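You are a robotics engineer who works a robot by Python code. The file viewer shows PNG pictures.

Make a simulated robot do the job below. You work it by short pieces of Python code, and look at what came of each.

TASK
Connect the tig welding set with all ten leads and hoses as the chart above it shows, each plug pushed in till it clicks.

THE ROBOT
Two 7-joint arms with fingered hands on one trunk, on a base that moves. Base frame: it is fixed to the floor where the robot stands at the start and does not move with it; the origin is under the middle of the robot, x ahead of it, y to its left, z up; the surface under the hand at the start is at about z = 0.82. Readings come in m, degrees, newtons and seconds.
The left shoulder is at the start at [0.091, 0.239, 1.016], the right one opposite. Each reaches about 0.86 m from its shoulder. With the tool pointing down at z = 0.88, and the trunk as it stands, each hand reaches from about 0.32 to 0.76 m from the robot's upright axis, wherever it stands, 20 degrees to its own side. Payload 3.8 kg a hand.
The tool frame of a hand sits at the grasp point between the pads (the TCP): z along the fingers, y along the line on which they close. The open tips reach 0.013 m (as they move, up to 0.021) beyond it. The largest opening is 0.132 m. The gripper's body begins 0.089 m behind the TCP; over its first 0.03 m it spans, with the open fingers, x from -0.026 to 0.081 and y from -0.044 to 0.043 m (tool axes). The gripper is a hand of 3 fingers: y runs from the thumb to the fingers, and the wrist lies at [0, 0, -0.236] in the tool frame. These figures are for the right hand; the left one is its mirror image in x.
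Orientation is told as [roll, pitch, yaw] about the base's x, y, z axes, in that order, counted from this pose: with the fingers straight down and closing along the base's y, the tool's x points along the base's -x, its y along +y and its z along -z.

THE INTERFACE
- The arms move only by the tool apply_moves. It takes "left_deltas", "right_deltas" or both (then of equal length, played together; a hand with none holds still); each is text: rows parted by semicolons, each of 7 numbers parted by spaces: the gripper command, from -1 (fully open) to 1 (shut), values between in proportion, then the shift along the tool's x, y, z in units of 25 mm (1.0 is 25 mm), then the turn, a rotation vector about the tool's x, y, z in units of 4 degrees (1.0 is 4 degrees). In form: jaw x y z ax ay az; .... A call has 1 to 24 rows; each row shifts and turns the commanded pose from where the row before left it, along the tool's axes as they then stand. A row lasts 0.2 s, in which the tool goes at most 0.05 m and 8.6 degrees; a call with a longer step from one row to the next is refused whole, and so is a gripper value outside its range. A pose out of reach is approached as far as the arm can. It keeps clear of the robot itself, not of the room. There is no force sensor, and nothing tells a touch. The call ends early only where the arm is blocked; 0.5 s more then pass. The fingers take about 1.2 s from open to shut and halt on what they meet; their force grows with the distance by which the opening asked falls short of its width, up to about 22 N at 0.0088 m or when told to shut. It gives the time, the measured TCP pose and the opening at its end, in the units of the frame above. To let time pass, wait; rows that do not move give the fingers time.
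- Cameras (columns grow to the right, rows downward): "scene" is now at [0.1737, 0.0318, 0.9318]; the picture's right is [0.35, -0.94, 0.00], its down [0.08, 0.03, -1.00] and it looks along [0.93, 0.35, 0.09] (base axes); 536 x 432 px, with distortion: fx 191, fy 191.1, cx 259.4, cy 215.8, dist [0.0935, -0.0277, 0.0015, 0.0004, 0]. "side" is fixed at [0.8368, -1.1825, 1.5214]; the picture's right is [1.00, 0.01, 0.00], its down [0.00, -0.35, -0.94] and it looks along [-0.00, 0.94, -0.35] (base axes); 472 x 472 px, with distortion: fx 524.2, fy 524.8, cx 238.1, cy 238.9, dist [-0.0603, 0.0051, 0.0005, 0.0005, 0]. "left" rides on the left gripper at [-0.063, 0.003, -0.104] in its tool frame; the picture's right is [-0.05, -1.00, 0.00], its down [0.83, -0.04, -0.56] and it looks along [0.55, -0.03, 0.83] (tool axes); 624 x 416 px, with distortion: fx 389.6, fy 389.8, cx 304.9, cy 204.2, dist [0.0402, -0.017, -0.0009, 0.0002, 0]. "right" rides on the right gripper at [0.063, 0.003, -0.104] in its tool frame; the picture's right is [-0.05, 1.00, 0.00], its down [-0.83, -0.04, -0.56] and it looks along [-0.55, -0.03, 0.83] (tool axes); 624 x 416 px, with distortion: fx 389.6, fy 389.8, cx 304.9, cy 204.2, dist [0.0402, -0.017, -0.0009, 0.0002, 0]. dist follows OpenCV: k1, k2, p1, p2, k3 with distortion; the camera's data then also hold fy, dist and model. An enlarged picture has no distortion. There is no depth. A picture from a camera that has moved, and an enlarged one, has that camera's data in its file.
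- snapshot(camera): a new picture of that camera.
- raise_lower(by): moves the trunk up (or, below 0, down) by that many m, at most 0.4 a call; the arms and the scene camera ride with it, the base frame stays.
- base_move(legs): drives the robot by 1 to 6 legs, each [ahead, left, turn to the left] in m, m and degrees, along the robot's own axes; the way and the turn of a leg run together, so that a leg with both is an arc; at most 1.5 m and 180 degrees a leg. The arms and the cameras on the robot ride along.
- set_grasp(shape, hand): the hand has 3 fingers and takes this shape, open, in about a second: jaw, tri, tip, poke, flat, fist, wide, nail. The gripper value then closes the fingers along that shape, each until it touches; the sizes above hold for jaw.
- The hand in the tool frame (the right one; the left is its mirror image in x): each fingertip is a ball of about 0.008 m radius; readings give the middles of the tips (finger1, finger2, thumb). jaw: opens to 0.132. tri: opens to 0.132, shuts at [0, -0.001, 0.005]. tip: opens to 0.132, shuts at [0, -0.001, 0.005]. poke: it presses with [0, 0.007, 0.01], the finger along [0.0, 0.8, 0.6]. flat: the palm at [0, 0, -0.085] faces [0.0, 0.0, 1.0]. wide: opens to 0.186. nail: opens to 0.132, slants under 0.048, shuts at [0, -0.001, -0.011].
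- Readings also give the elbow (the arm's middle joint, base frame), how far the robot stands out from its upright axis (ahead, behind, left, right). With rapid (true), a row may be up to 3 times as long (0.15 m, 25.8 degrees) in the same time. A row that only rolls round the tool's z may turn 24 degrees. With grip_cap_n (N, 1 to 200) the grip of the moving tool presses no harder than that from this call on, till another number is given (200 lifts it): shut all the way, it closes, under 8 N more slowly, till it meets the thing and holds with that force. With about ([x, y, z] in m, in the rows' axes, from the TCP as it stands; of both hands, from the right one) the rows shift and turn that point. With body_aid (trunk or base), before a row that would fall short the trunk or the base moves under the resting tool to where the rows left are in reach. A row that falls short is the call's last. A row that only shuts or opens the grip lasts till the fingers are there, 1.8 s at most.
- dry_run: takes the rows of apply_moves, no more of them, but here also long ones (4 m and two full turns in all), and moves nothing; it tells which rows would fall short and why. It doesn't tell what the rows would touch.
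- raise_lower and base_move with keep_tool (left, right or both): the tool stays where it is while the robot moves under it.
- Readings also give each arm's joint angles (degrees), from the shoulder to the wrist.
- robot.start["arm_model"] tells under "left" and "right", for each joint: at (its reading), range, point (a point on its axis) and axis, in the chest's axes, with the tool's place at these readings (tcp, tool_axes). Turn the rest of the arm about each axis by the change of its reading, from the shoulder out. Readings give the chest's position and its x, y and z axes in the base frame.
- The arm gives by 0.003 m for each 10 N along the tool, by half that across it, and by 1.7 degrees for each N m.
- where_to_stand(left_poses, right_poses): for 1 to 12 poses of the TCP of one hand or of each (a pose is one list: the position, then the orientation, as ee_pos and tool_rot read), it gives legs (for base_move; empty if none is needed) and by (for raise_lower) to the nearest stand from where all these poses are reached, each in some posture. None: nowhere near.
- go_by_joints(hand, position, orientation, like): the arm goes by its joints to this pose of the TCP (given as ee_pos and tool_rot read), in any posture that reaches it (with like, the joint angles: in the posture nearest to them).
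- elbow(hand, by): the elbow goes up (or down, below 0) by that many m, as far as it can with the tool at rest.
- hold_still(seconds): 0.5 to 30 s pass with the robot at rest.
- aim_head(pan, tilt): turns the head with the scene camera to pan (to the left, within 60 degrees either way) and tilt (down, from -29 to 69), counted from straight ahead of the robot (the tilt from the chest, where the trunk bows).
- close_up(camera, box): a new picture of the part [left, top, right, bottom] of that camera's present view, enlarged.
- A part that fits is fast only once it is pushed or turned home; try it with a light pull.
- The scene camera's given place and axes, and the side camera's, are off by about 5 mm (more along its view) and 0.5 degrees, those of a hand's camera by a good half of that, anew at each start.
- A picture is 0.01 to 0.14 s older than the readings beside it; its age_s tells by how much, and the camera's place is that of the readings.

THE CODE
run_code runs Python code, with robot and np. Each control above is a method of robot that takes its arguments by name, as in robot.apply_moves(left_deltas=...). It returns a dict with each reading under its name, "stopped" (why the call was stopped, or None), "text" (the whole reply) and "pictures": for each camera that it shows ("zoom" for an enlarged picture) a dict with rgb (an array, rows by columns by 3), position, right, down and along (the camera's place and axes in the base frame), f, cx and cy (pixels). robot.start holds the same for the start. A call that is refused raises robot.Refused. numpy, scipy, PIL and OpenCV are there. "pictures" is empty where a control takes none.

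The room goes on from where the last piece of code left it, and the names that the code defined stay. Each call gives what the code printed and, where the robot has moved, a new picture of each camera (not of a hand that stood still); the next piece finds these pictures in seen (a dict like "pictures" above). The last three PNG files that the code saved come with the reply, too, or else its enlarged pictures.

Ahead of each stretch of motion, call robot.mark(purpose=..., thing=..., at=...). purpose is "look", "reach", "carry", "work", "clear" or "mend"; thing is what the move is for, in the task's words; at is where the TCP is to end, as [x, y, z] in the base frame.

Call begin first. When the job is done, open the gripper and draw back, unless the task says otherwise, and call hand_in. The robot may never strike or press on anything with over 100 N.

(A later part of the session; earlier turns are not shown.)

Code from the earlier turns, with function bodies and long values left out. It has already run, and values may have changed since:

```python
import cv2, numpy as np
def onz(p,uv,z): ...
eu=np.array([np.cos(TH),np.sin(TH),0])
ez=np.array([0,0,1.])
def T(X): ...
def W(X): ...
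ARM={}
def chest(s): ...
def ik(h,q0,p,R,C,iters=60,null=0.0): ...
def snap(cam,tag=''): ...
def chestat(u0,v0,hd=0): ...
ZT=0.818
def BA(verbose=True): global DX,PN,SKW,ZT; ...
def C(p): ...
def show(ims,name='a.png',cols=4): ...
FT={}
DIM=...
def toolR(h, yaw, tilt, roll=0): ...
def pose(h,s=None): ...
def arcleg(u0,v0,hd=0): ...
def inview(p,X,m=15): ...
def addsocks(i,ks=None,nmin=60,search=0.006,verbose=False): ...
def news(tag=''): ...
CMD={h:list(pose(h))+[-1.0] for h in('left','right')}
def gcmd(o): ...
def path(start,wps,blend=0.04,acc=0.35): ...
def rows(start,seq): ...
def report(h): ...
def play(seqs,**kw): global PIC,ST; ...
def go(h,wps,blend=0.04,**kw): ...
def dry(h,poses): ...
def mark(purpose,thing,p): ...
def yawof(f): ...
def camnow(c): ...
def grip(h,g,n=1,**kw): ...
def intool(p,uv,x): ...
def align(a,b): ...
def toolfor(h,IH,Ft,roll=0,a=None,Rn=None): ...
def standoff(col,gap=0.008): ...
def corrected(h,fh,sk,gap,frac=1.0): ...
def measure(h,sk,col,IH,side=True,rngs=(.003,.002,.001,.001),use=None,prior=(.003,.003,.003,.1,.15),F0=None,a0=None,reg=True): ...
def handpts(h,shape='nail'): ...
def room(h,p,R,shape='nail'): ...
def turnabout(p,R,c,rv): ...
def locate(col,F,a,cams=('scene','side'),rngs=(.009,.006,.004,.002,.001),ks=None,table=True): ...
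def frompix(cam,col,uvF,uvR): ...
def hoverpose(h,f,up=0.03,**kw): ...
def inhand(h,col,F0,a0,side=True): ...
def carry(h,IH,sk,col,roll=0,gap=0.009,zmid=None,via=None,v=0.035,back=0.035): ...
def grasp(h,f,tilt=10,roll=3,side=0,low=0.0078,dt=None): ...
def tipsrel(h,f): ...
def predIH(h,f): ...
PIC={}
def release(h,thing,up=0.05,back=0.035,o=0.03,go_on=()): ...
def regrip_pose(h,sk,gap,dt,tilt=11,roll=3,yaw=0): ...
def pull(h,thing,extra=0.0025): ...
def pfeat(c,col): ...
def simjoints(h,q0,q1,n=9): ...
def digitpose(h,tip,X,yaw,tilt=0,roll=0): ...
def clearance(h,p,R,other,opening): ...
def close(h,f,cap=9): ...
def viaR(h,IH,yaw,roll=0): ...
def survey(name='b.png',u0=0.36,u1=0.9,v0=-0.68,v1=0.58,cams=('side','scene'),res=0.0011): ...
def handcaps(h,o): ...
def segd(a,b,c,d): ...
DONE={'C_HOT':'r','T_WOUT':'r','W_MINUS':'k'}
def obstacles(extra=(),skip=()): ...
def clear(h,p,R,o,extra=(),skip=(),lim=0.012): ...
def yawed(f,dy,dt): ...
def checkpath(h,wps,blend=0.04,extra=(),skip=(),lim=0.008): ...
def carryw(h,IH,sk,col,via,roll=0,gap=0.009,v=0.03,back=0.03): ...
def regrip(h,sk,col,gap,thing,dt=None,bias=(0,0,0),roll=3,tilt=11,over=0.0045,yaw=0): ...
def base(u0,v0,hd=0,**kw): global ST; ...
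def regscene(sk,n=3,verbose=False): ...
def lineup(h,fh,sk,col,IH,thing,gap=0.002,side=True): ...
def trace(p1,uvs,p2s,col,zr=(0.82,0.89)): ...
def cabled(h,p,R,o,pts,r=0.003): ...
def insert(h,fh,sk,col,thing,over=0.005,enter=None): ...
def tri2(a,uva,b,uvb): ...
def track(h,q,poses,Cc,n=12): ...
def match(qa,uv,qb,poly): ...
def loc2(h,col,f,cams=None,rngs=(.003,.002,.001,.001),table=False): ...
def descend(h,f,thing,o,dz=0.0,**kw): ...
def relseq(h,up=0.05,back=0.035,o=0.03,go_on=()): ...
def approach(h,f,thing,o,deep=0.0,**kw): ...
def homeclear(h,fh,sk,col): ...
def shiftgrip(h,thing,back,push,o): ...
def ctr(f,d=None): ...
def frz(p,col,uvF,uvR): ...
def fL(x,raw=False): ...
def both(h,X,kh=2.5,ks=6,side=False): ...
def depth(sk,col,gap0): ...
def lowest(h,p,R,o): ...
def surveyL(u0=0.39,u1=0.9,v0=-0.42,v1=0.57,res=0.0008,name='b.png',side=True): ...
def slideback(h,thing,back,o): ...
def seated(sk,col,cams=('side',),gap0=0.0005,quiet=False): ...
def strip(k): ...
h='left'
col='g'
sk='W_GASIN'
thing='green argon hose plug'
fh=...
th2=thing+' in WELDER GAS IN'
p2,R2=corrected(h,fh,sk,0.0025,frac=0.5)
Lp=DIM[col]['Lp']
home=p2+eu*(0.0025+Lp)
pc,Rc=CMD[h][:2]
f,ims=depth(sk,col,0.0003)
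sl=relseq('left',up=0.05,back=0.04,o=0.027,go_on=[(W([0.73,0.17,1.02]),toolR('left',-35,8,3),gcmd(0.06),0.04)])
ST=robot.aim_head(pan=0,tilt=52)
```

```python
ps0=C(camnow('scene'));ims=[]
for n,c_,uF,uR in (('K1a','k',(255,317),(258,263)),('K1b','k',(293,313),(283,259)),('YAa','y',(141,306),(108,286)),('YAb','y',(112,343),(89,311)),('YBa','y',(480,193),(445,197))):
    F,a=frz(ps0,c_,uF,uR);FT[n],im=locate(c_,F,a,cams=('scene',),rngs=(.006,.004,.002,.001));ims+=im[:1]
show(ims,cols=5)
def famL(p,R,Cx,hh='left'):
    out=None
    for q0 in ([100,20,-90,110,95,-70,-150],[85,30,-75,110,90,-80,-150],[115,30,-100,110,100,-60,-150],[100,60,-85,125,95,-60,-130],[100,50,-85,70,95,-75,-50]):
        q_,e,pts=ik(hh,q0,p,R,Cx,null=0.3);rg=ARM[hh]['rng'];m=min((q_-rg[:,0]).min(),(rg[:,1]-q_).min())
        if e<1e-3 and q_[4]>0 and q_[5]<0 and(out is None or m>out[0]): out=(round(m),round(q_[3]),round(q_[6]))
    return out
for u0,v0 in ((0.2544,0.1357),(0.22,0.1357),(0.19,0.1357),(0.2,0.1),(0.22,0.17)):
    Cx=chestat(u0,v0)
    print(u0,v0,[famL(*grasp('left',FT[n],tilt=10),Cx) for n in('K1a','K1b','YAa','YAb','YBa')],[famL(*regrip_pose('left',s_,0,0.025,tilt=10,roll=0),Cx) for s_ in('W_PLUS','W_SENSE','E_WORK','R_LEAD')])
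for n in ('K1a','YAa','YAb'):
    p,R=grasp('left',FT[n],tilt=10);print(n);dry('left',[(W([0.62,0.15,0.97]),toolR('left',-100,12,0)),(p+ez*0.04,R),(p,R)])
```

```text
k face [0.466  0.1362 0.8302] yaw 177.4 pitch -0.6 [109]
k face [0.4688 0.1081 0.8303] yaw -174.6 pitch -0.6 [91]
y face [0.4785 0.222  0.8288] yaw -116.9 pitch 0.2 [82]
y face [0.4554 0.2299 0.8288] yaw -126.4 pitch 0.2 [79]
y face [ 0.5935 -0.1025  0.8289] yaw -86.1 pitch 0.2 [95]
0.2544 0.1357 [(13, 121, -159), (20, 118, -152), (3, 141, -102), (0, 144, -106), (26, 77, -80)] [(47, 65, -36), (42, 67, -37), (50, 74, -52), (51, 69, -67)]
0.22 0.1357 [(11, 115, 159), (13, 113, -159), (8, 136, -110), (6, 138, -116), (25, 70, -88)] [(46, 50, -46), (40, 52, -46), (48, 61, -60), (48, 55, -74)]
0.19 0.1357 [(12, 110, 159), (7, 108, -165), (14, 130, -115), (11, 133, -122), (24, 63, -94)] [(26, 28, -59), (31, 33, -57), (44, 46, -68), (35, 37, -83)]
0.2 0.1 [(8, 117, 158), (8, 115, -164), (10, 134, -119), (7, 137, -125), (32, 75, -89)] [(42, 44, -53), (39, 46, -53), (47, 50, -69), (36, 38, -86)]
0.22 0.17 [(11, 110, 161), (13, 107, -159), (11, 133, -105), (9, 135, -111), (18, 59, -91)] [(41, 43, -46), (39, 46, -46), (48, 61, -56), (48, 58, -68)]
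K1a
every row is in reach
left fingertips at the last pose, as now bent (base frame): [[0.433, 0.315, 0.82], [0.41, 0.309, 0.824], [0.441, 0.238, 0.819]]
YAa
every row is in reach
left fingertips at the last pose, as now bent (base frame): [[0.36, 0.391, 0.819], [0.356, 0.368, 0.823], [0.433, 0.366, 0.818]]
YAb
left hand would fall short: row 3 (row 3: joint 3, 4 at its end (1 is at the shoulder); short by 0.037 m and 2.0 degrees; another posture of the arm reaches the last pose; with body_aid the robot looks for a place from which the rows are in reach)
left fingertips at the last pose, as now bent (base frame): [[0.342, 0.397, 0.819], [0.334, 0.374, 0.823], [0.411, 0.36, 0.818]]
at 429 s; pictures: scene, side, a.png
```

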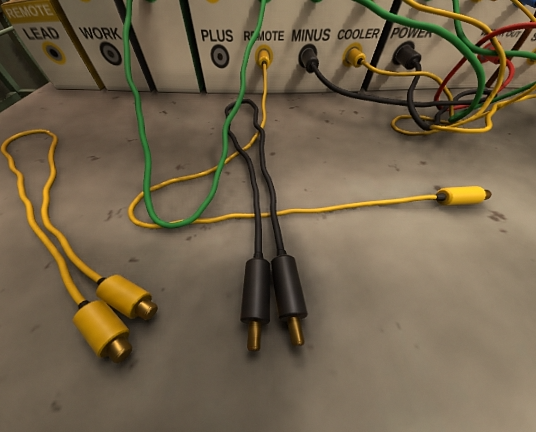

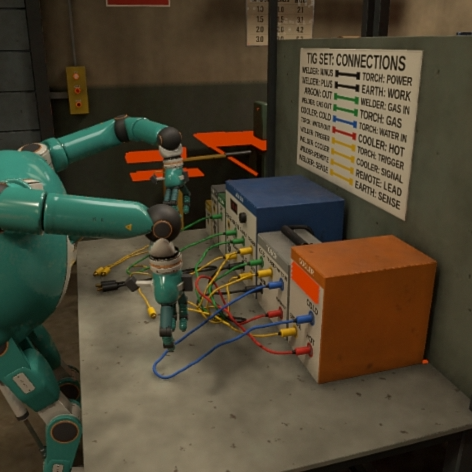

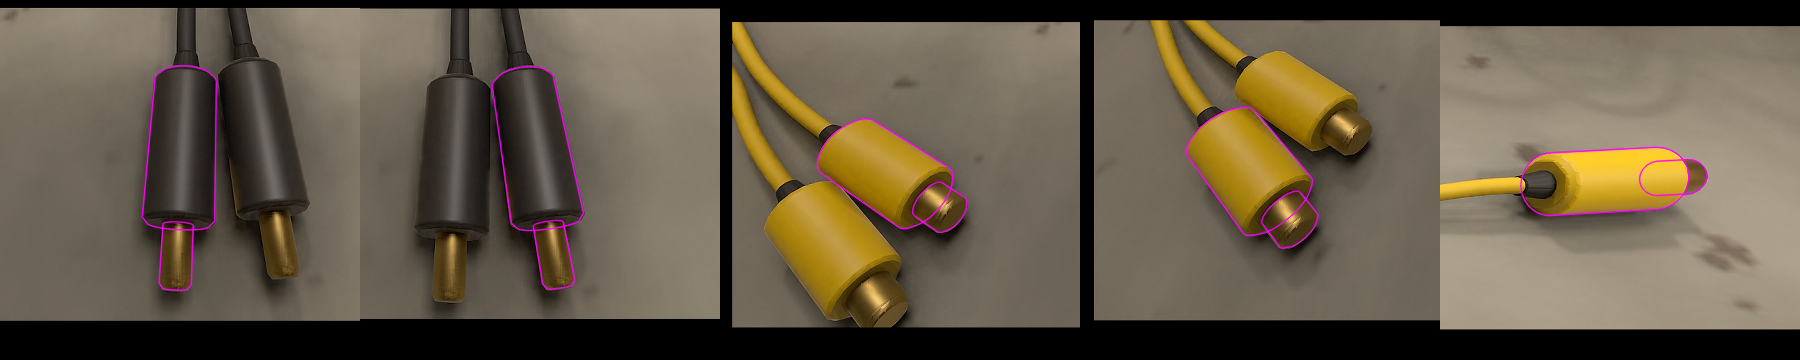

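```python
import inspect
PIC.clear()
s=camnow('scene');l=camnow('left');sd=snap('side')
show([s['rgb'],l['rgb'],sd['rgb']],'a.png',cols=3)
surveyL(0.39,0.9,-0.2,0.57,0.0008,'b.png',side=True)
print(ST['text'])
for k in('K1a','K1b','YBa','YAa','YAb'): print(k,T(FT[k]['F']),yawof(FT[k]))
```

```text
time_s: 429.4
left_ee_pos: [0.6474, 0.3781, 1.0198]
left_tool_rot: [2.8, 8.1, 162.4]
left_opening: 0.0606
left_shape: nail
left_fingertips: [[-0.0115, 0.038, -0.0021], [0.0119, 0.0384, -0.0022], [-0.0005, -0.0388, -0.0026]]
left_joint angles: [110.8, 49.2, -76.9, 99.2, 100.5, -81.4, -50.6]
left_elbow: [0.4325, 0.6339, 1.2504]
right_ee_pos: [0.7048, -0.2869, 0.9792]
right_tool_rot: [-0.2, -3.1, -3.0]
right_opening: 0.0593
right_shape: nail
right_fingertips: [[0.0117, 0.0378, -0.003], [-0.0117, 0.0376, -0.0031], [0.0009, -0.0392, -0.0039]]
right_joint angles: [108.6, 118.9, -105.7, 93.5, 104.3, -77.7, -76.6]
right_elbow: [0.3979, -0.3092, 1.2519]
trunk travel left (down, up): [-0.453, 0.028]
robot x, y, heading: [0.2035, 0.2045, 16.7]
stands out: [0.527, 0.28, 0.404, 0.692]
chest position: [0.2077, 0.2068, 1.1579]
chest axes: [[0.9268, 0.281, -0.2494], [-0.2901, 0.957, 0.0], [0.2386, 0.0724, 0.9684]]
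head pan, tilt: [0.0, 51.9]
K1a [0.466  0.1362 0.8302] 177.39534817270226
K1b [0.4688 0.1081 0.8303] -174.61253834000019
YBa [ 0.5935 -0.1025  0.8289] -86.13300124758624
YAa [0.4785 0.222  0.8288] -116.88505595672282
YAb [0.4554 0.2299 0.8288] -126.38639031389596
at 429 s; pictures: a.png, b.png
```

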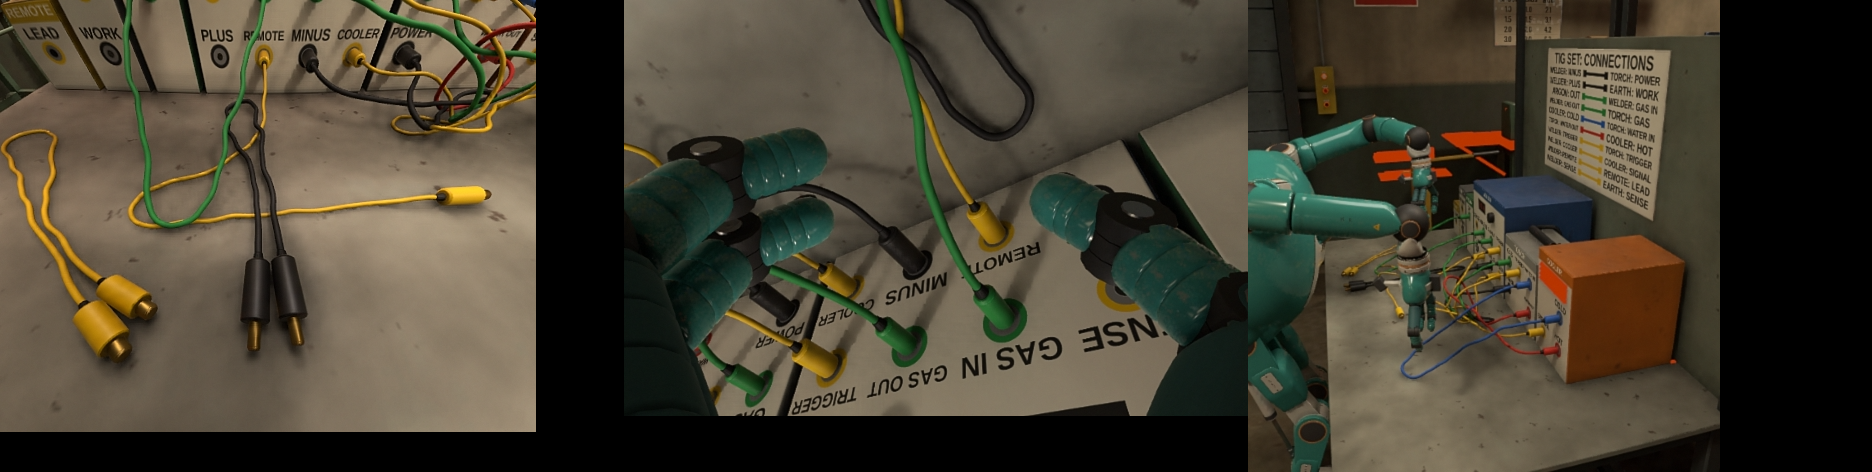

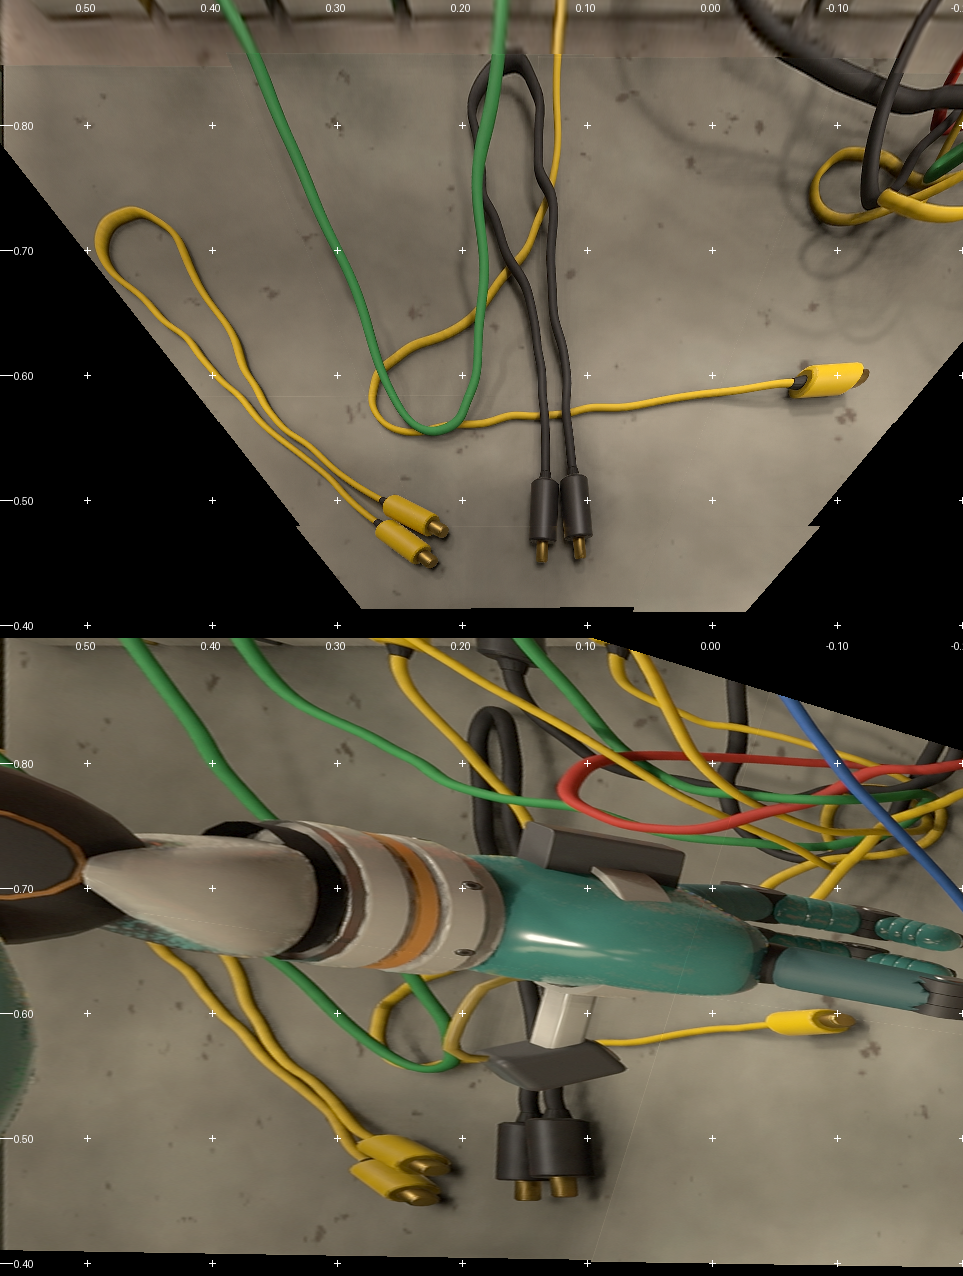

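```python
print(ARM['left']['rng'].T)
h='left'
IHn=(np.array([0.027,-0.001,-0.007]),np.array([0.988,0,0.15]))
tipT=[0,-0.059,0.005]
for u0,v0 in ((0.254,0.136),(0.21,0.136),(0.19,0.136),(0.17,0.136)):
    Cx=chestat(u0,v0);o={}
    o['digit']=famL(*digitpose(h,tipT,[0.458,0.122,ZT+0.011],-175,12,12),Cx)
    for k in('K1a','K1b','YAa','YAb','YBa'): o[k]=famL(*grasp(h,FT[k],tilt=9),Cx)
    for sk in('W_PLUS','E_WORK','R_LEAD','W_SENSE','E_SENSE'): o[sk]=famL(*toolfor(h,IHn,SKW[sk],3),Cx)
    print(u0,v0,o)
for roll in(12,-12):
    p,R=digitpose(h,tipT,[0.458,0.122,ZT+0.011],-175,12,roll);print(roll,T(p),T(p+R@np.array([0,0.059,0.005])),T(p+R@np.array([0,0,-0.236])))
```

```text
[[ -66.  -23. -147.    2. -164. -115. -172.]
 [ 170.  147.  147.  144.  164.  115.  172.]]
0.254 0.136 {'digit': (16, 128, -147), 'K1a': (14, 122, -158), 'K1b': (21, 118, -151), 'YAa': (3, 141, -100), 'YAb': (0, 144, -104), 'YBa': (25, 76, -81), 'W_PLUS': (48, 65, -38), 'E_WORK': (50, 73, -55), 'R_LEAD': (49, 67, -70), 'W_SENSE': (42, 67, -39), 'E_SENSE': (43, 74, -56)}
0.21 0.136 {'digit': (16, 122, -156), 'K1a': (11, 114, 159), 'K1b': (12, 112, -160), 'YAa': (10, 134, -110), 'YAb': (7, 137, -117), 'YBa': (24, 67, -90), 'W_PLUS': (42, 44, -51), 'E_WORK': (47, 55, -65), 'R_LEAD': (45, 47, -80), 'W_SENSE': (39, 47, -50), 'E_SENSE': (40, 57, -65)}
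0.19 0.136 {'digit': (12, 118, -160), 'K1a': (11, 111, 159), 'K1b': (8, 108, -164), 'YAa': (14, 130, -114), 'YAb': (11, 133, -121), 'YBa': (23, 62, -95), 'W_PLUS': (26, 28, -60), 'E_WORK': (42, 44, -71), 'R_LEAD': (30, 32, -86), 'W_SENSE': (31, 33, -58), 'E_SENSE': (39, 46, -70)}
0.17 0.136 {'digit': (9, 115, -163), 'K1a': (12, 107, 158), 'K1b': (4, 105, -168), 'YAa': (18, 126, -118), 'YAb': (14, 130, -125), 'YBa': (22, 56, -100), 'W_PLUS': None, 'E_WORK': (24, 26, -80), 'R_LEAD': None, 'W_SENSE': None, 'E_SENSE': (29, 31, -77)}
12 [0.4541 0.1786 0.8476] [0.4479 0.237  0.8551] [0.5072 0.135  1.0734]
-12 [0.4539 0.1806 0.823 ] [0.4479 0.237  0.806 ] [0.4986 0.2327 1.0488]
at 429 s; pictures: none, as the robot has not moved
```

```python
pD,RD=digitpose(h,tipT,[0.4575,0.1222,ZT+0.011],-172,20,12)
g=gcmd(0.1)
wps=[(W([0.62,0.19,0.99]),toolR(h,-100,15,6),gcmd(0.08),0.045),(pD+ez*0.075+eu*0.02,toolR(h,-165,20,11),g,0.04),(pD+ez*0.028,RD,g,0.02)]
seq=path(CMD[h],wps);print(len(seq))
pS,RS=digitpose(h,tipT,[0.478,0.047,ZT+0.011],-160,20,12)
dry(h,[(w[0],w[1]) for w in wps]+[(pD,RD),(pS,RS)])
print(checkpath(h,wps))
print(T(pD+RD@np.array([0,0,-0.236])),lowest(h,pD,RD,0.1))
for t in track(h,ST['left_joint angles'],[tuple(CMD[h][:2])]+[(w[0],w[1]) for w in wps]+[(pD,RD),(pS,RS)],chest(ST)): print(t)
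```

```text
21
every row is in reach
left fingertips at the last pose, as now bent (base frame): [[0.397, 0.27, 0.853], [0.38, 0.255, 0.861], [0.435, 0.203, 0.842]]
path clearance {}
{}
[0.5376 0.1442 1.0643] (15.5, 't_mid')
(array([ 101.,   58.,  -72.,  117.,  109.,  -77., -109.]), np.float64(0.0), array([0.58, 0.54, 1.22]))
(array([  93.,   39.,  -72.,  126.,  107.,  -89., -146.]), np.float64(0.0), array([0.62, 0.45, 1.14]))
(array([  91.,   34.,  -80.,  126.,  101.,  -88., -150.]), np.float64(0.0), array([0.62, 0.43, 1.11]))
(array([  89.,   33.,  -83.,  124.,   97.,  -85., -151.]), np.float64(0.0), array([0.62, 0.43, 1.1 ]))
(array([  91.,   23.,  -82.,  113.,   99.,  -82., -142.]), np.float64(0.0), array([0.62, 0.37, 1.1 ]))
at 429 s; pictures: scene, side
```

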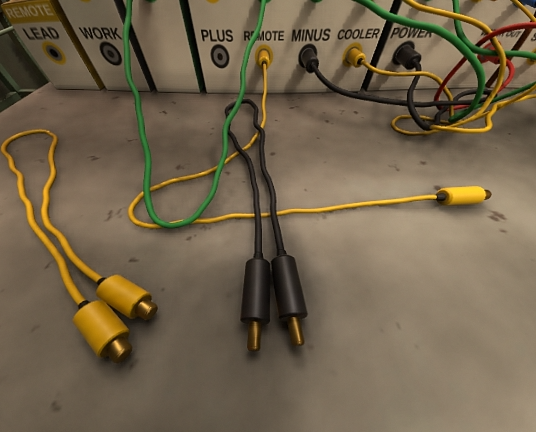

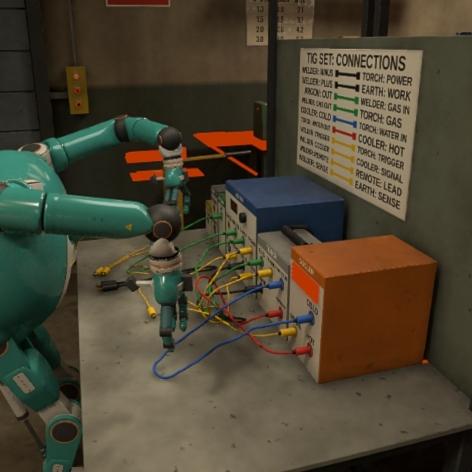

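```python
pD,RD=digitpose(h,tipT,[0.4575,0.1222,ZT+0.011],-172,19,14)
wps=[(W([0.62,0.19,0.99]),toolR(h,-100,15,6),gcmd(0.08),0.045),(pD+ez*0.075+eu*0.02,toolR(h,-165,19,12),g,0.04),(pD+ez*0.026,RD,g,0.02)]
mark('reach','black lead (PLUS-WORK) plug',pD)
go(h,wps)
pp,RR=pose(h);print(ST['left_fingertips'],[T(pp+RR@t) for t in ST['left_fingertips']],ST['left_joint angles'])
regscene('W_PLUS')
fa,ia=locate('k',FT['K1a']['F'],FT['K1a']['a'],cams=('scene',h),rngs=(.004,.002,.001,.001))
fb,ib=locate('k',FT['K1b']['F'],FT['K1b']['a'],cams=('scene',h),rngs=(.004,.002,.001,.001))
show(ia+ib)
```

```text
left at [0.4527 0.1789 0.875 ] err mm [ 1.4  0.9 -0.4] deg [ 0.2 -0.4  0.1] open 0.0982 q [92.0, 32.3, -80.7, 125.1, 100.8, -88.6, -148.2] chest z 1.158 t 433.9
[[-0.012, 0.0572, 0.0055], [0.0117, 0.0573, 0.0059], [0.0005, -0.0593, 0.0036]] [array([0.454 , 0.2374, 0.8802]), array([0.4319, 0.2325, 0.8872]), array([0.4591, 0.1225, 0.8573])] [92.0, 32.3, -80.7, 125.1, 100.8, -88.6, -148.2]
k face [0.4651 0.1359 0.8312] yaw 177.7 pitch -0.6 [88, 21]
k face [0.4683 0.1073 0.8307] yaw -173.8 pitch -0.7 [32, 32]
at 434 s; pictures: scene, left, side, a.png
```

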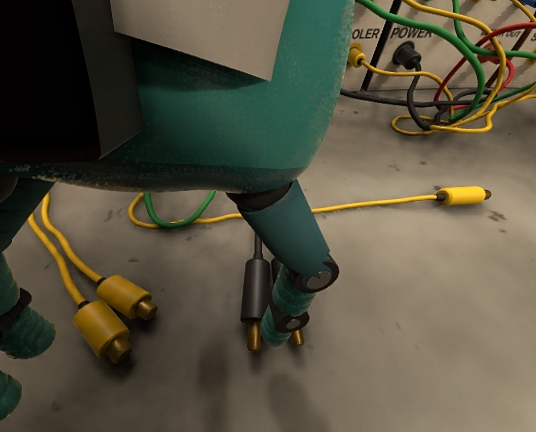

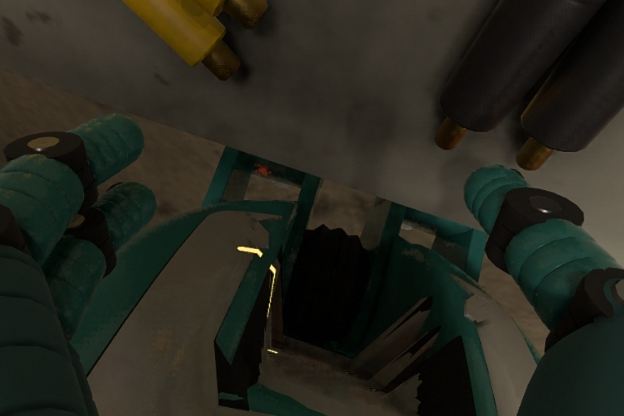

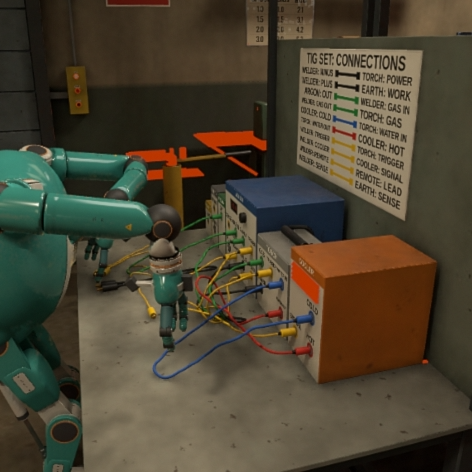

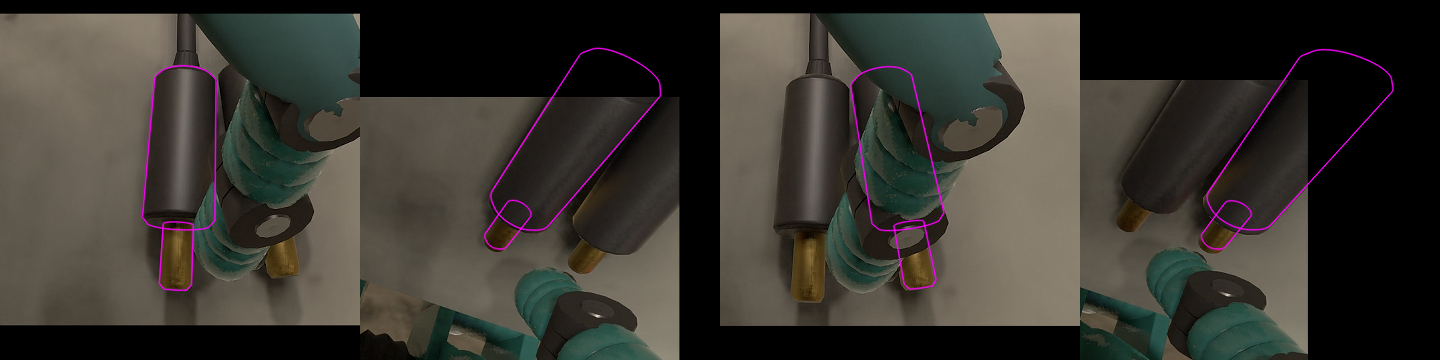

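```python
tT=np.array([0.0005,-0.0593,0.0036]);e=pose(h)[0]-CMD[h][0]
P=lambda X,y,t=19,r=14:(lambda a:(a[0]-e*0.7,a[1]))(digitpose(h,tT,X,y,t,r))
a0=P([0.456,0.1222,ZT+0.024],-172);a1=P([0.456,0.1222,ZT+0.011],-172)
a2=P([0.461,0.098,ZT+0.011],-168);a3=P([0.470,0.070,ZT+0.011],-162);a4=P([0.482,0.044,ZT+0.011],-156)
a5=P([0.474,0.052,ZT+0.040],-153,15,8)
go(h,[(*a0,g,0.012),(*a1,g,0.007)],blend=0.004)
mark('work','black lead (PLUS-WORK) plug',a4[0])
go(h,[(*a2,g,0.010),(*a3,g,0.012),(*a4,g,0.012),(*a5,g,0.015)],blend=0.004)
```

```text
left at [0.45   0.1778 0.8484] err mm [ 1.2 -0.1  0.1] deg [-0.1 -0.4  0.2] open 0.0982 q [89.3, 31.4, -83.4, 124.0, 96.6, -87.1, -148.9] chest z 1.1581 t 435.1
left at [0.449  0.1062 0.8714] err mm [1.2 2.3 0. ] deg [-0.1 -0.2  0.1] open 0.0991 q [92.6, 25.9, -79.5, 122.9, 93.0, -81.1, -127.0] chest z 1.1581 t 437.5
at 437 s; pictures: scene, left, side
```

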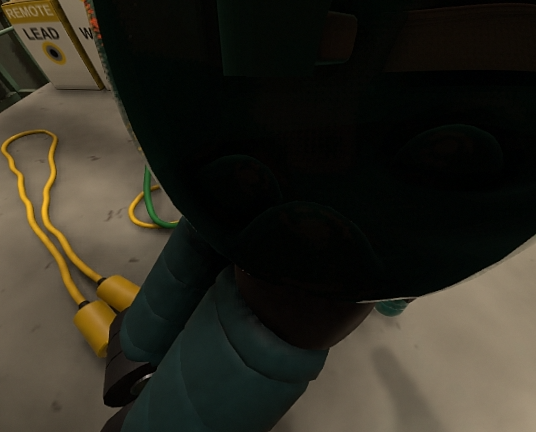

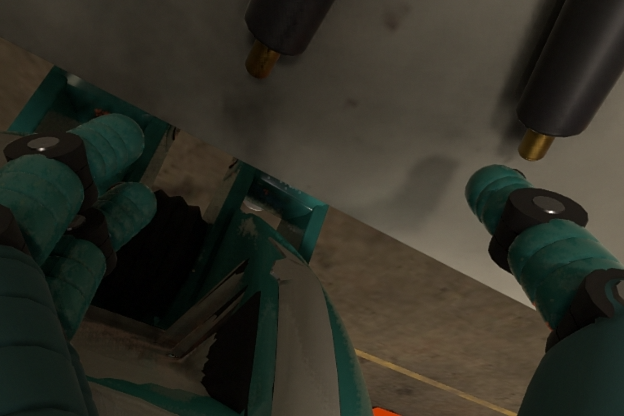

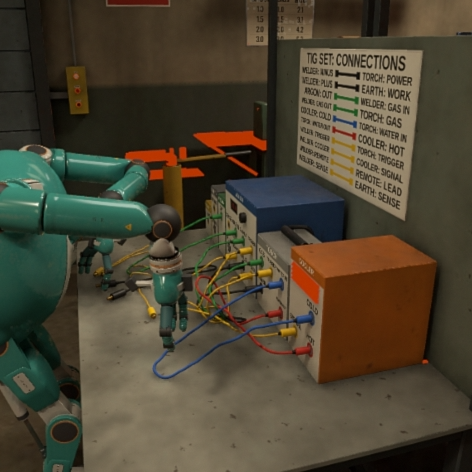

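```python
pl=C(camnow('left'));z=ZT+0.0106
tipb=onz(pl,(530,153),z);Fb=onz(pl,(549,118),z);Rb=onz(pl,(590,10),z);print(T(tipb),T(Fb),T(Rb))
ab=(Fb-Rb)/np.linalg.norm(Fb-Rb)
fb,ib=locate('k',Fb,ab,cams=(h,'side'),rngs=(.004,.003,.002,.001,.001))
fa,ia=locate('k',FT['K1a']['F'],FT['K1a']['a'],cams=(h,'side'),rngs=(.004,.002,.001,.001))
show(ib+ia)
```

```text
[0.4773 0.0333 0.8301] [0.4907 0.0414 0.8301] [0.5185 0.0634 0.8301]
k face [0.4922 0.043  0.8303] yaw -146.5 pitch 0.3 [25, 73]
k face [0.4661 0.1363 0.8301] yaw -177.0 pitch -0.2 [65]
at 437 s; pictures: a.png
```

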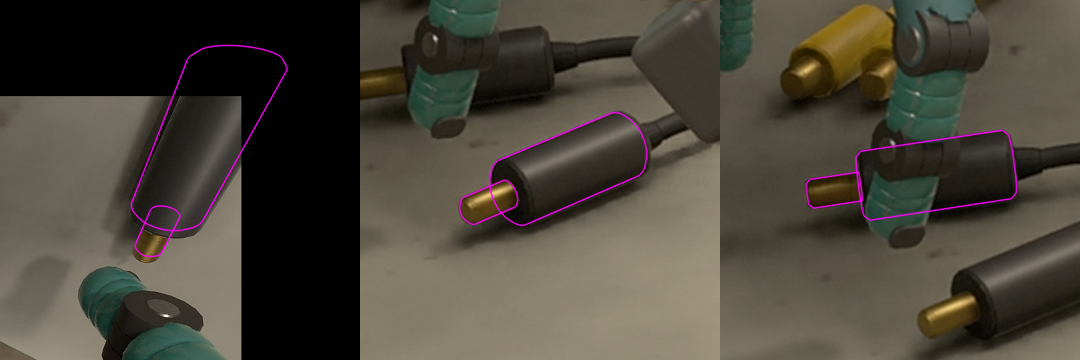

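```python
FT['K1b']=fb;f=fb;thing='black lead (PLUS-WORK) plug'
p,R=grasp(h,f,tilt=9,roll=3);o=0.031
print(clear(h,p,R,o,extra=[('K1a',FT['K1a'])],lim=0.03),lowest(h,p,R,o))
mark('reach',thing,p)
go(h,[(0.5*(CMD[h][0]+p+ez*0.045)+ez*0.008,toolR(h,-150,12,5),gcmd(0.055),0.018),(p+ez*0.036,R,gcmd(o),0.015)])
grip(h,gcmd(o),n=1)
f=loc2(h,'k',f,cams=(h,'side'),table=True);tipsrel(h,f)
```

```text
{'K1a': (12.5, 'f_mid')} (0.2, 'f_dist')
left at [0.5152 0.0593 0.8539] err mm [ 1.7  1.2 -0.2] deg [-0.2  0.1  0. ] open 0.0359 q [94.2, 21.8, -80.4, 111.1, 86.8, -80.1, -128.3] chest z 1.1581 t 439.2
left at [0.515  0.0594 0.8541] err mm [1.5 1.2 0. ] deg [-0.2  0.  -0.3] open 0.032 q [94.2, 21.9, -80.4, 111.2, 86.8, -80.1, -128.3] chest z 1.1581 t 439.7
k face [0.492  0.0412 0.8312] yaw -149.1 pitch -1.1 [55, 98]
 tips (back, left, up) mm [[42.1, -26.4, 31.7], [18.8, -26.9, 35.8], [33.4, 21.1, 32.4]]
at 440 s; pictures: scene, left, side, a.png
```

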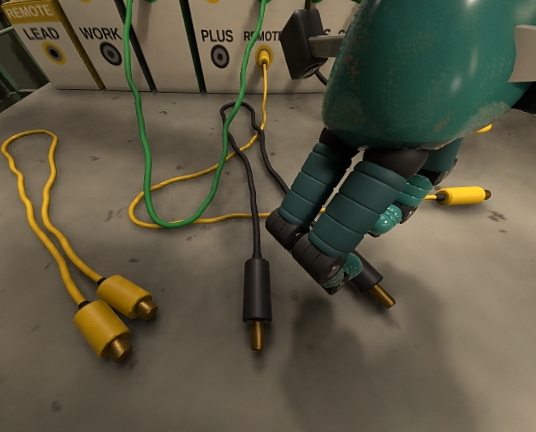

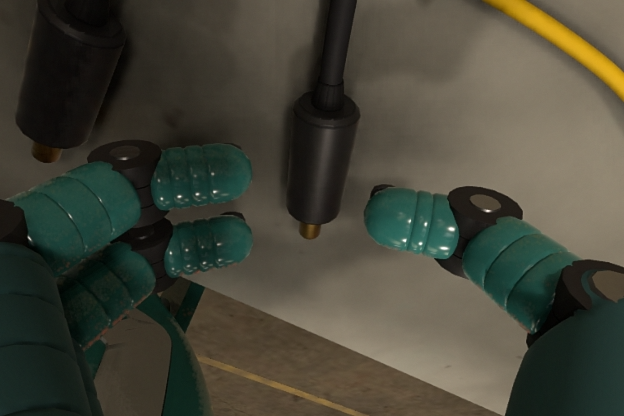

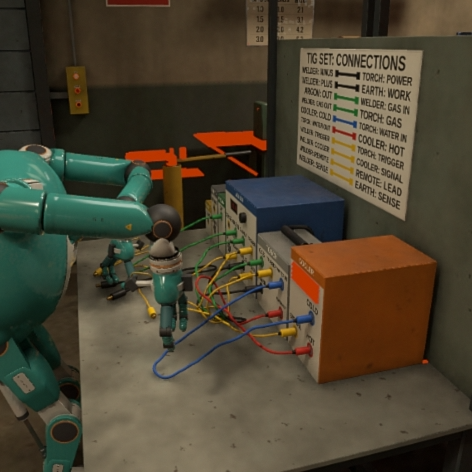

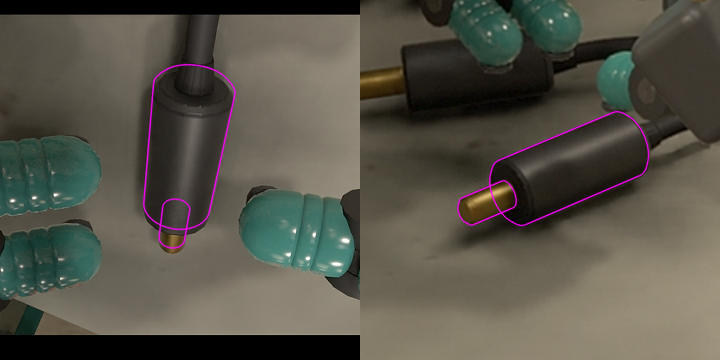

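```python
f2=dict(f);aT=T(f['a']);aT[2]=0;f2['a']=W(aT/np.linalg.norm(aT));f2['F']=f['F'].copy();f2['F'][2]=ZT+0.0106
p,R=descend(h,f2,thing,0.031,dz=0.0,tilt=9,roll=3,dt=0.0275)
grip(h,1.0,n=3,grip_cap_n=12)
fh,IH=inhand(h,'k',f2['F'],f2['a'],True)
```

```text
left at [0.5139 0.0549 0.8185] err mm [1.3 0.7 0.5] deg [ 0.1 -0.2 -0.2] open 0.0319 q [91.8, 19.3, -83.9, 108.1, 83.0, -78.4, -131.5] chest z 1.1582 t 440.9
 tips (back, left, up) mm [[39.1, -22.6, -1.8], [15.7, -24.1, 1.6], [27.7, 23.4, -1.4]]
left at [0.5127 0.0558 0.8179] err mm [ 0.1  1.6 -0.1] deg [ 0.3 -0.2 -0.2] open 0.0189 q [91.8, 19.3, -84.0, 108.2, 83.0, -78.5, -131.4] chest z 1.1581 t 442.0
in tool [ 0.0268 -0.0015 -0.0091] [0.9854 0.0022 0.1701] [-149.5   -1.2] [50, 68, 84]
 tips (back, left, up) mm [[38.6, -18.5, -3.8], [15.5, -17.6, 0.1], [27.4, 18.7, -0.8]]
at 442 s; pictures: scene, left, side, a.png
```

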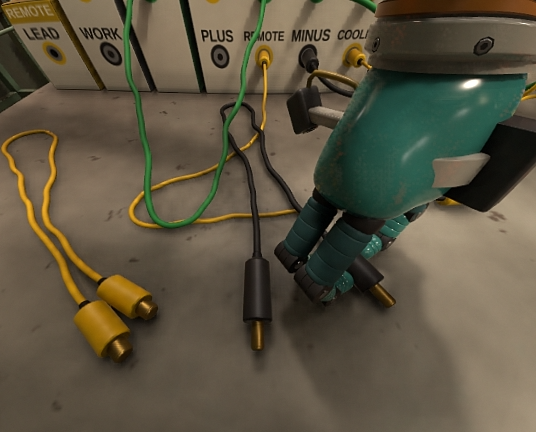

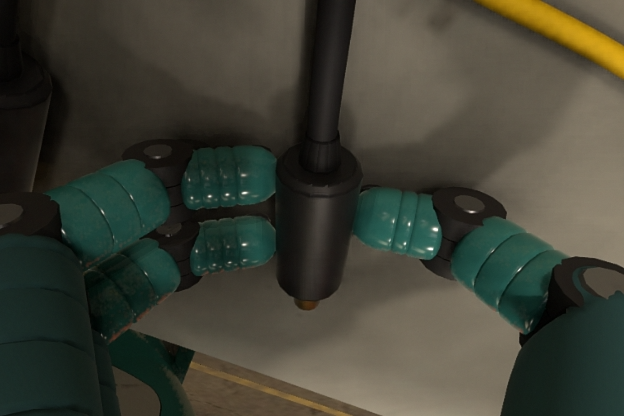

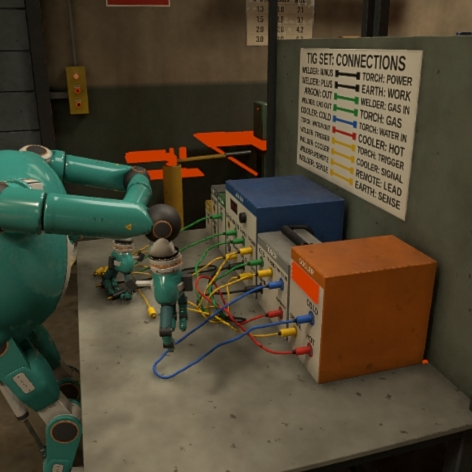

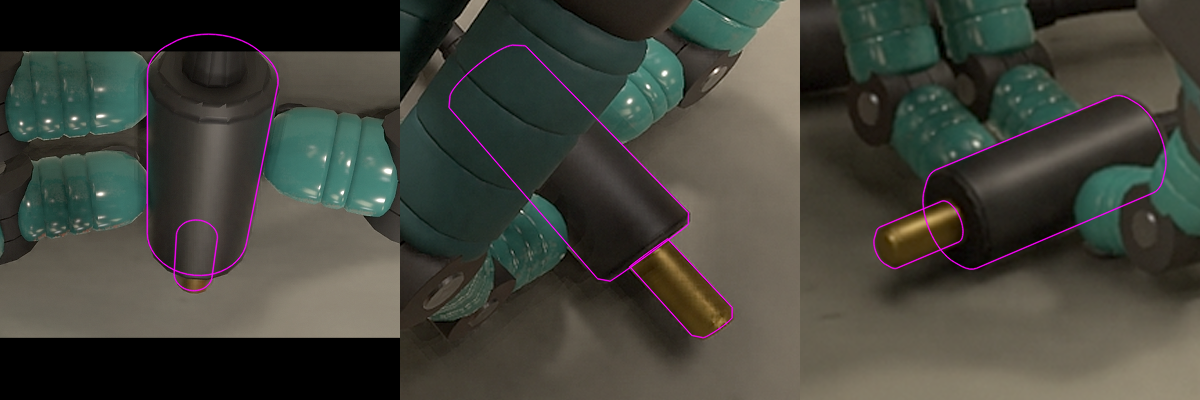

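```python
sk='E_WORK';col='k';pc,Rc=CMD[h][:2]
IH=(np.array([0.0268,-0.0012,-0.0085]),np.array([0.987,0.002,0.16]))
wps=[(pc+ez*0.002,Rc,1.0,0.002),(pc+ez*0.03,Rc,1.0,0.012)]+carryw(h,IH,sk,col,via=[([0.555,0.065,0.92],-115,3),([0.635,0.17,0.975],-60,3),([0.72,0.36,0.955],-8,3)],roll=3,v=0.028,back=0.035)
checkpath(h,wps,extra=[('K1a',FT['K1a'])])
for t in track(h,ST['left_joint angles'],[tuple(CMD[h][:2])]+[(w[0],w[1]) for w in wps],chest(ST)): print(t)
mark('carry',thing,wps[-1][0]);go(h,wps,blend=0.05)
fh,IH,pcs=measure(h,sk,col,IH);tipsrel(h,fh)
```

```text
path clearance {}
(array([ 100.,   20.,  -91.,  108.,   88.,  -70., -131.]), np.float64(0.1), array([0.62, 0.34, 1.14]))
(array([ 102.,   21.,  -88.,  110.,   91.,  -72., -130.]), np.float64(0.1), array([0.63, 0.34, 1.15]))
(array([ 107.,   31.,  -82.,  113.,   97.,  -72., -101.]), np.float64(0.0), array([0.63, 0.39, 1.2 ]))
(array([109.,  54., -81., 120.,  98., -72., -60.]), np.float64(0.0), array([0.59, 0.5 , 1.24]))
(array([ 99.,  77., -81., 116.,  93., -73., -37.]), np.float64(0.0), array([0.51, 0.62, 1.23]))
(array([ 86.,  66., -77.,  91.,  86., -69., -44.]), np.float64(0.0), array([0.54, 0.59, 1.16]))
(array([ 87.,  61., -76.,  81.,  87., -70., -50.]), np.float64(0.0), array([0.56, 0.57, 1.15]))
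left at [0.8467 0.3992 0.867 ] err mm [0.6 1.3 0.1] deg [-0.2  0.1  0.1] open 0.0159 q [83.8, 60.4, -71.5, 80.4, 84.8, -72.6, -50.5] chest z 1.1599 t 449.1
 left shift [-0.1 -0.8 -0.1] n101 r[16.55 11.61]; side shift [-0.1  0.1  0.1] n98 r[15.97 11.87];
tip-socket [-8.5  2.6 -0.9] face [-24.1   2.   -0.3] yaw,pitch [ 2.1 -2.2] [52, 42, 49] sd [0.2 0.1 0.1] [0.3 0.2]
in tool [ 0.0267 -0.0019 -0.0083] [ 0.9802 -0.0337  0.1951] was [ 0.0268 -0.0012 -0.0085] [0.987 0.002 0.16 ]
 tips (back, left, up) mm [[38.6, -16.3, -3.5], [16.2, -16.6, 0.8], [25.8, 17.1, -2.9]]
at 449 s; pictures: scene, left, side, a.png
```

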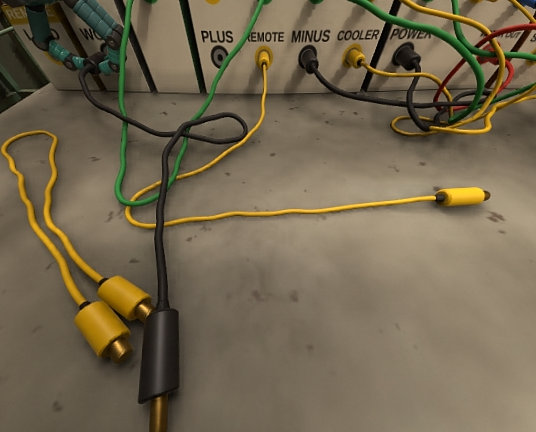

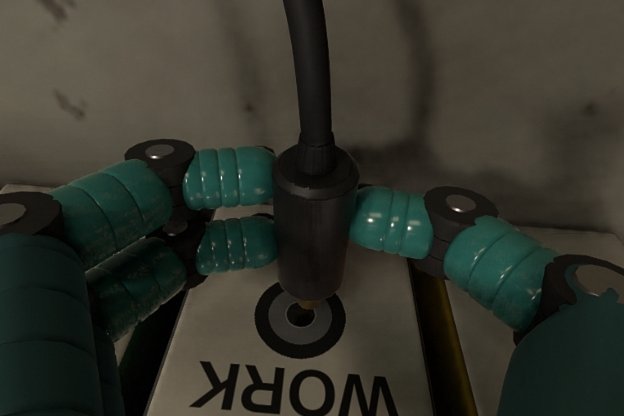

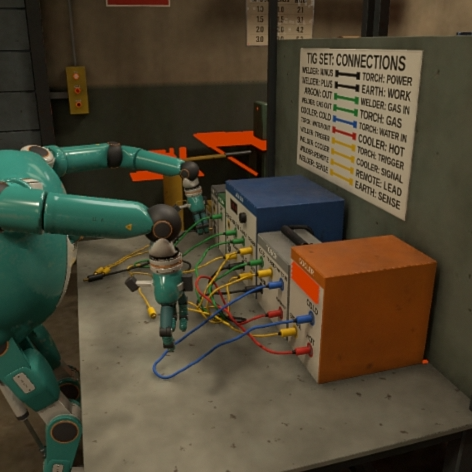

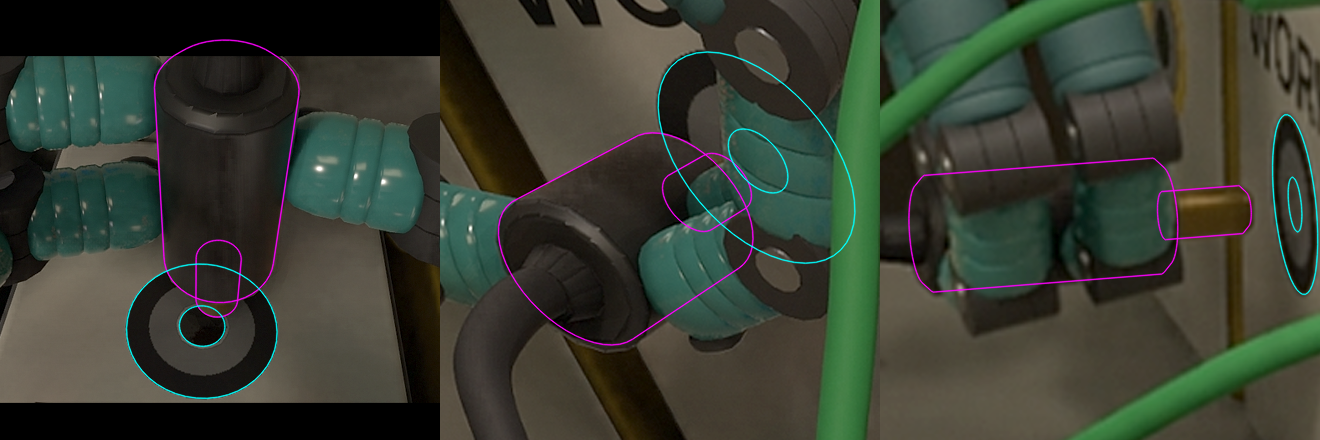

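```python
homeclear(h,fh,sk,col)
fh,IH=lineup(h,fh,sk,col,IH,thing,gap=0.003)
```

```text
{'panel': (7.3, 'f_dist')}
left at [0.8523 0.3973 0.8668] err mm [0.4 0.5 0.6] deg [-0.1 -0.4 -0.1] open 0.0159 q [84.3, 61.2, -73.1, 81.6, 84.0, -69.3, -51.8] chest z 1.1598 t 450.0
 left shift [-0.4  1.5 -0.8] n98 r[16.49 11.55]; side shift [ 0. -0.  0.] n90 r[15.96 11.82];
tip-socket [-2.2  0.7  0.1] face [-17.8   0.7   0.1] yaw,pitch [-0.2  0.1] [54, 43, 53] sd [0.2 0.2 0.1] [0.3 0.2]
in tool [ 0.0276 -0.0036 -0.0075] [ 0.979  -0.0344  0.201 ] was [ 0.0267 -0.0019 -0.0083] [ 0.9802 -0.0337  0.1951]
 tips (back, left, up) mm [[39.7, -17.9, -3.1], [17.3, -18.2, 1.3], [26.9, 15.5, -2.4]]
at 450 s; pictures: scene, left, side, a.png
```

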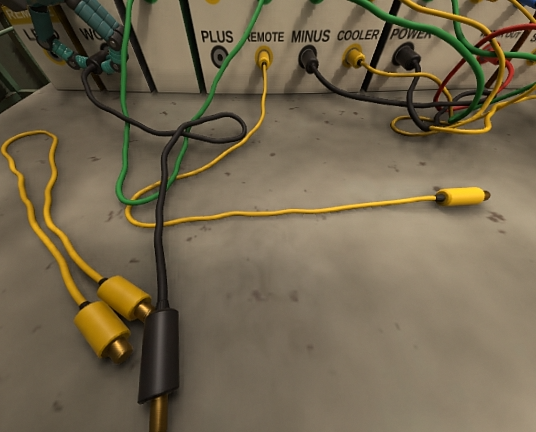

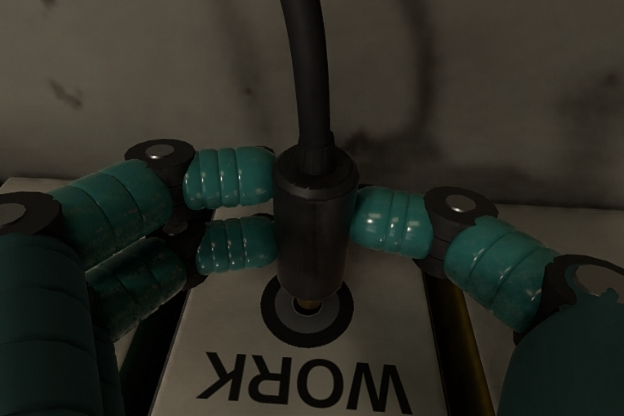

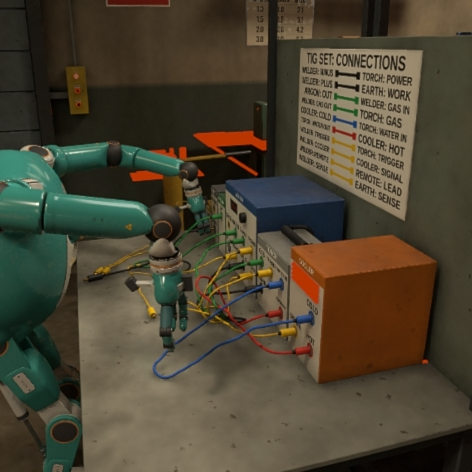

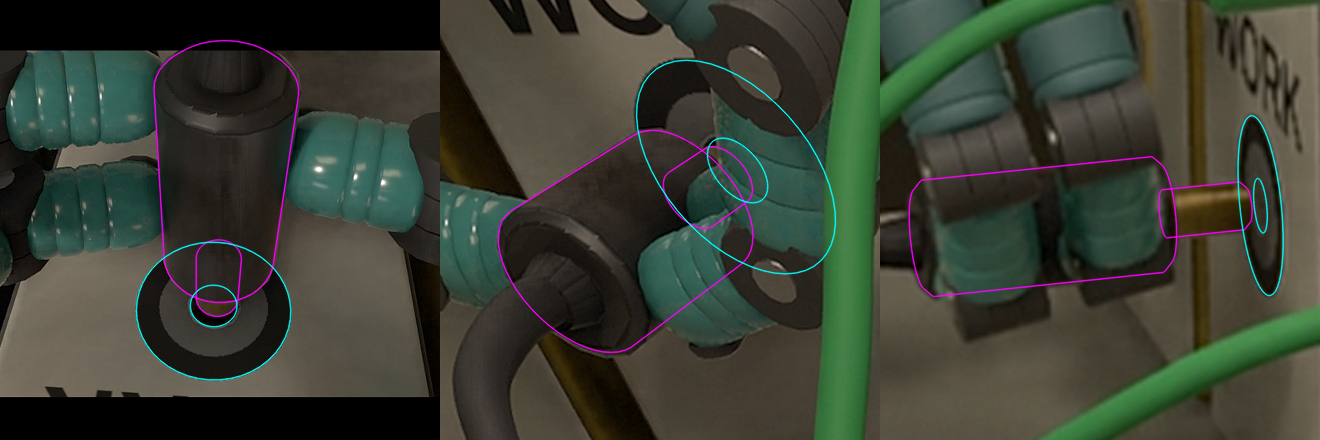

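```python
ok=insert(h,fh,sk,col,thing,over=0.006)
f,ims=depth(sk,col,0.0005);show(ims)
```

```text
left at [0.8585 0.3973 0.8673] err mm [-0.6  1.3  1.1] deg [-0.2 -0.4 -0.2] open 0.016 q [84.5, 60.2, -72.9, 79.5, 84.2, -69.5, -52.9] chest z 1.1598 t 450.9
left at [0.872  0.3983 0.8665] err mm [-3.8  2.3  0.3] deg [ 0.   0.  -0.2] open 0.0147 q [85.1, 57.7, -72.6, 74.4, 84.9, -70.4, -55.7] chest z 1.1581 t 452.2
E_WORK face [-0.1  0.   0. ] [ 0.  -0.8] [23, 31, 22]
 tips (back, left, up) mm [[38.0, -15.4, -3.8], [14.0, -15.8, 0.6], [25.3, 16.9, -2.3]]
at 452 s; pictures: scene, left, side, a.png
```

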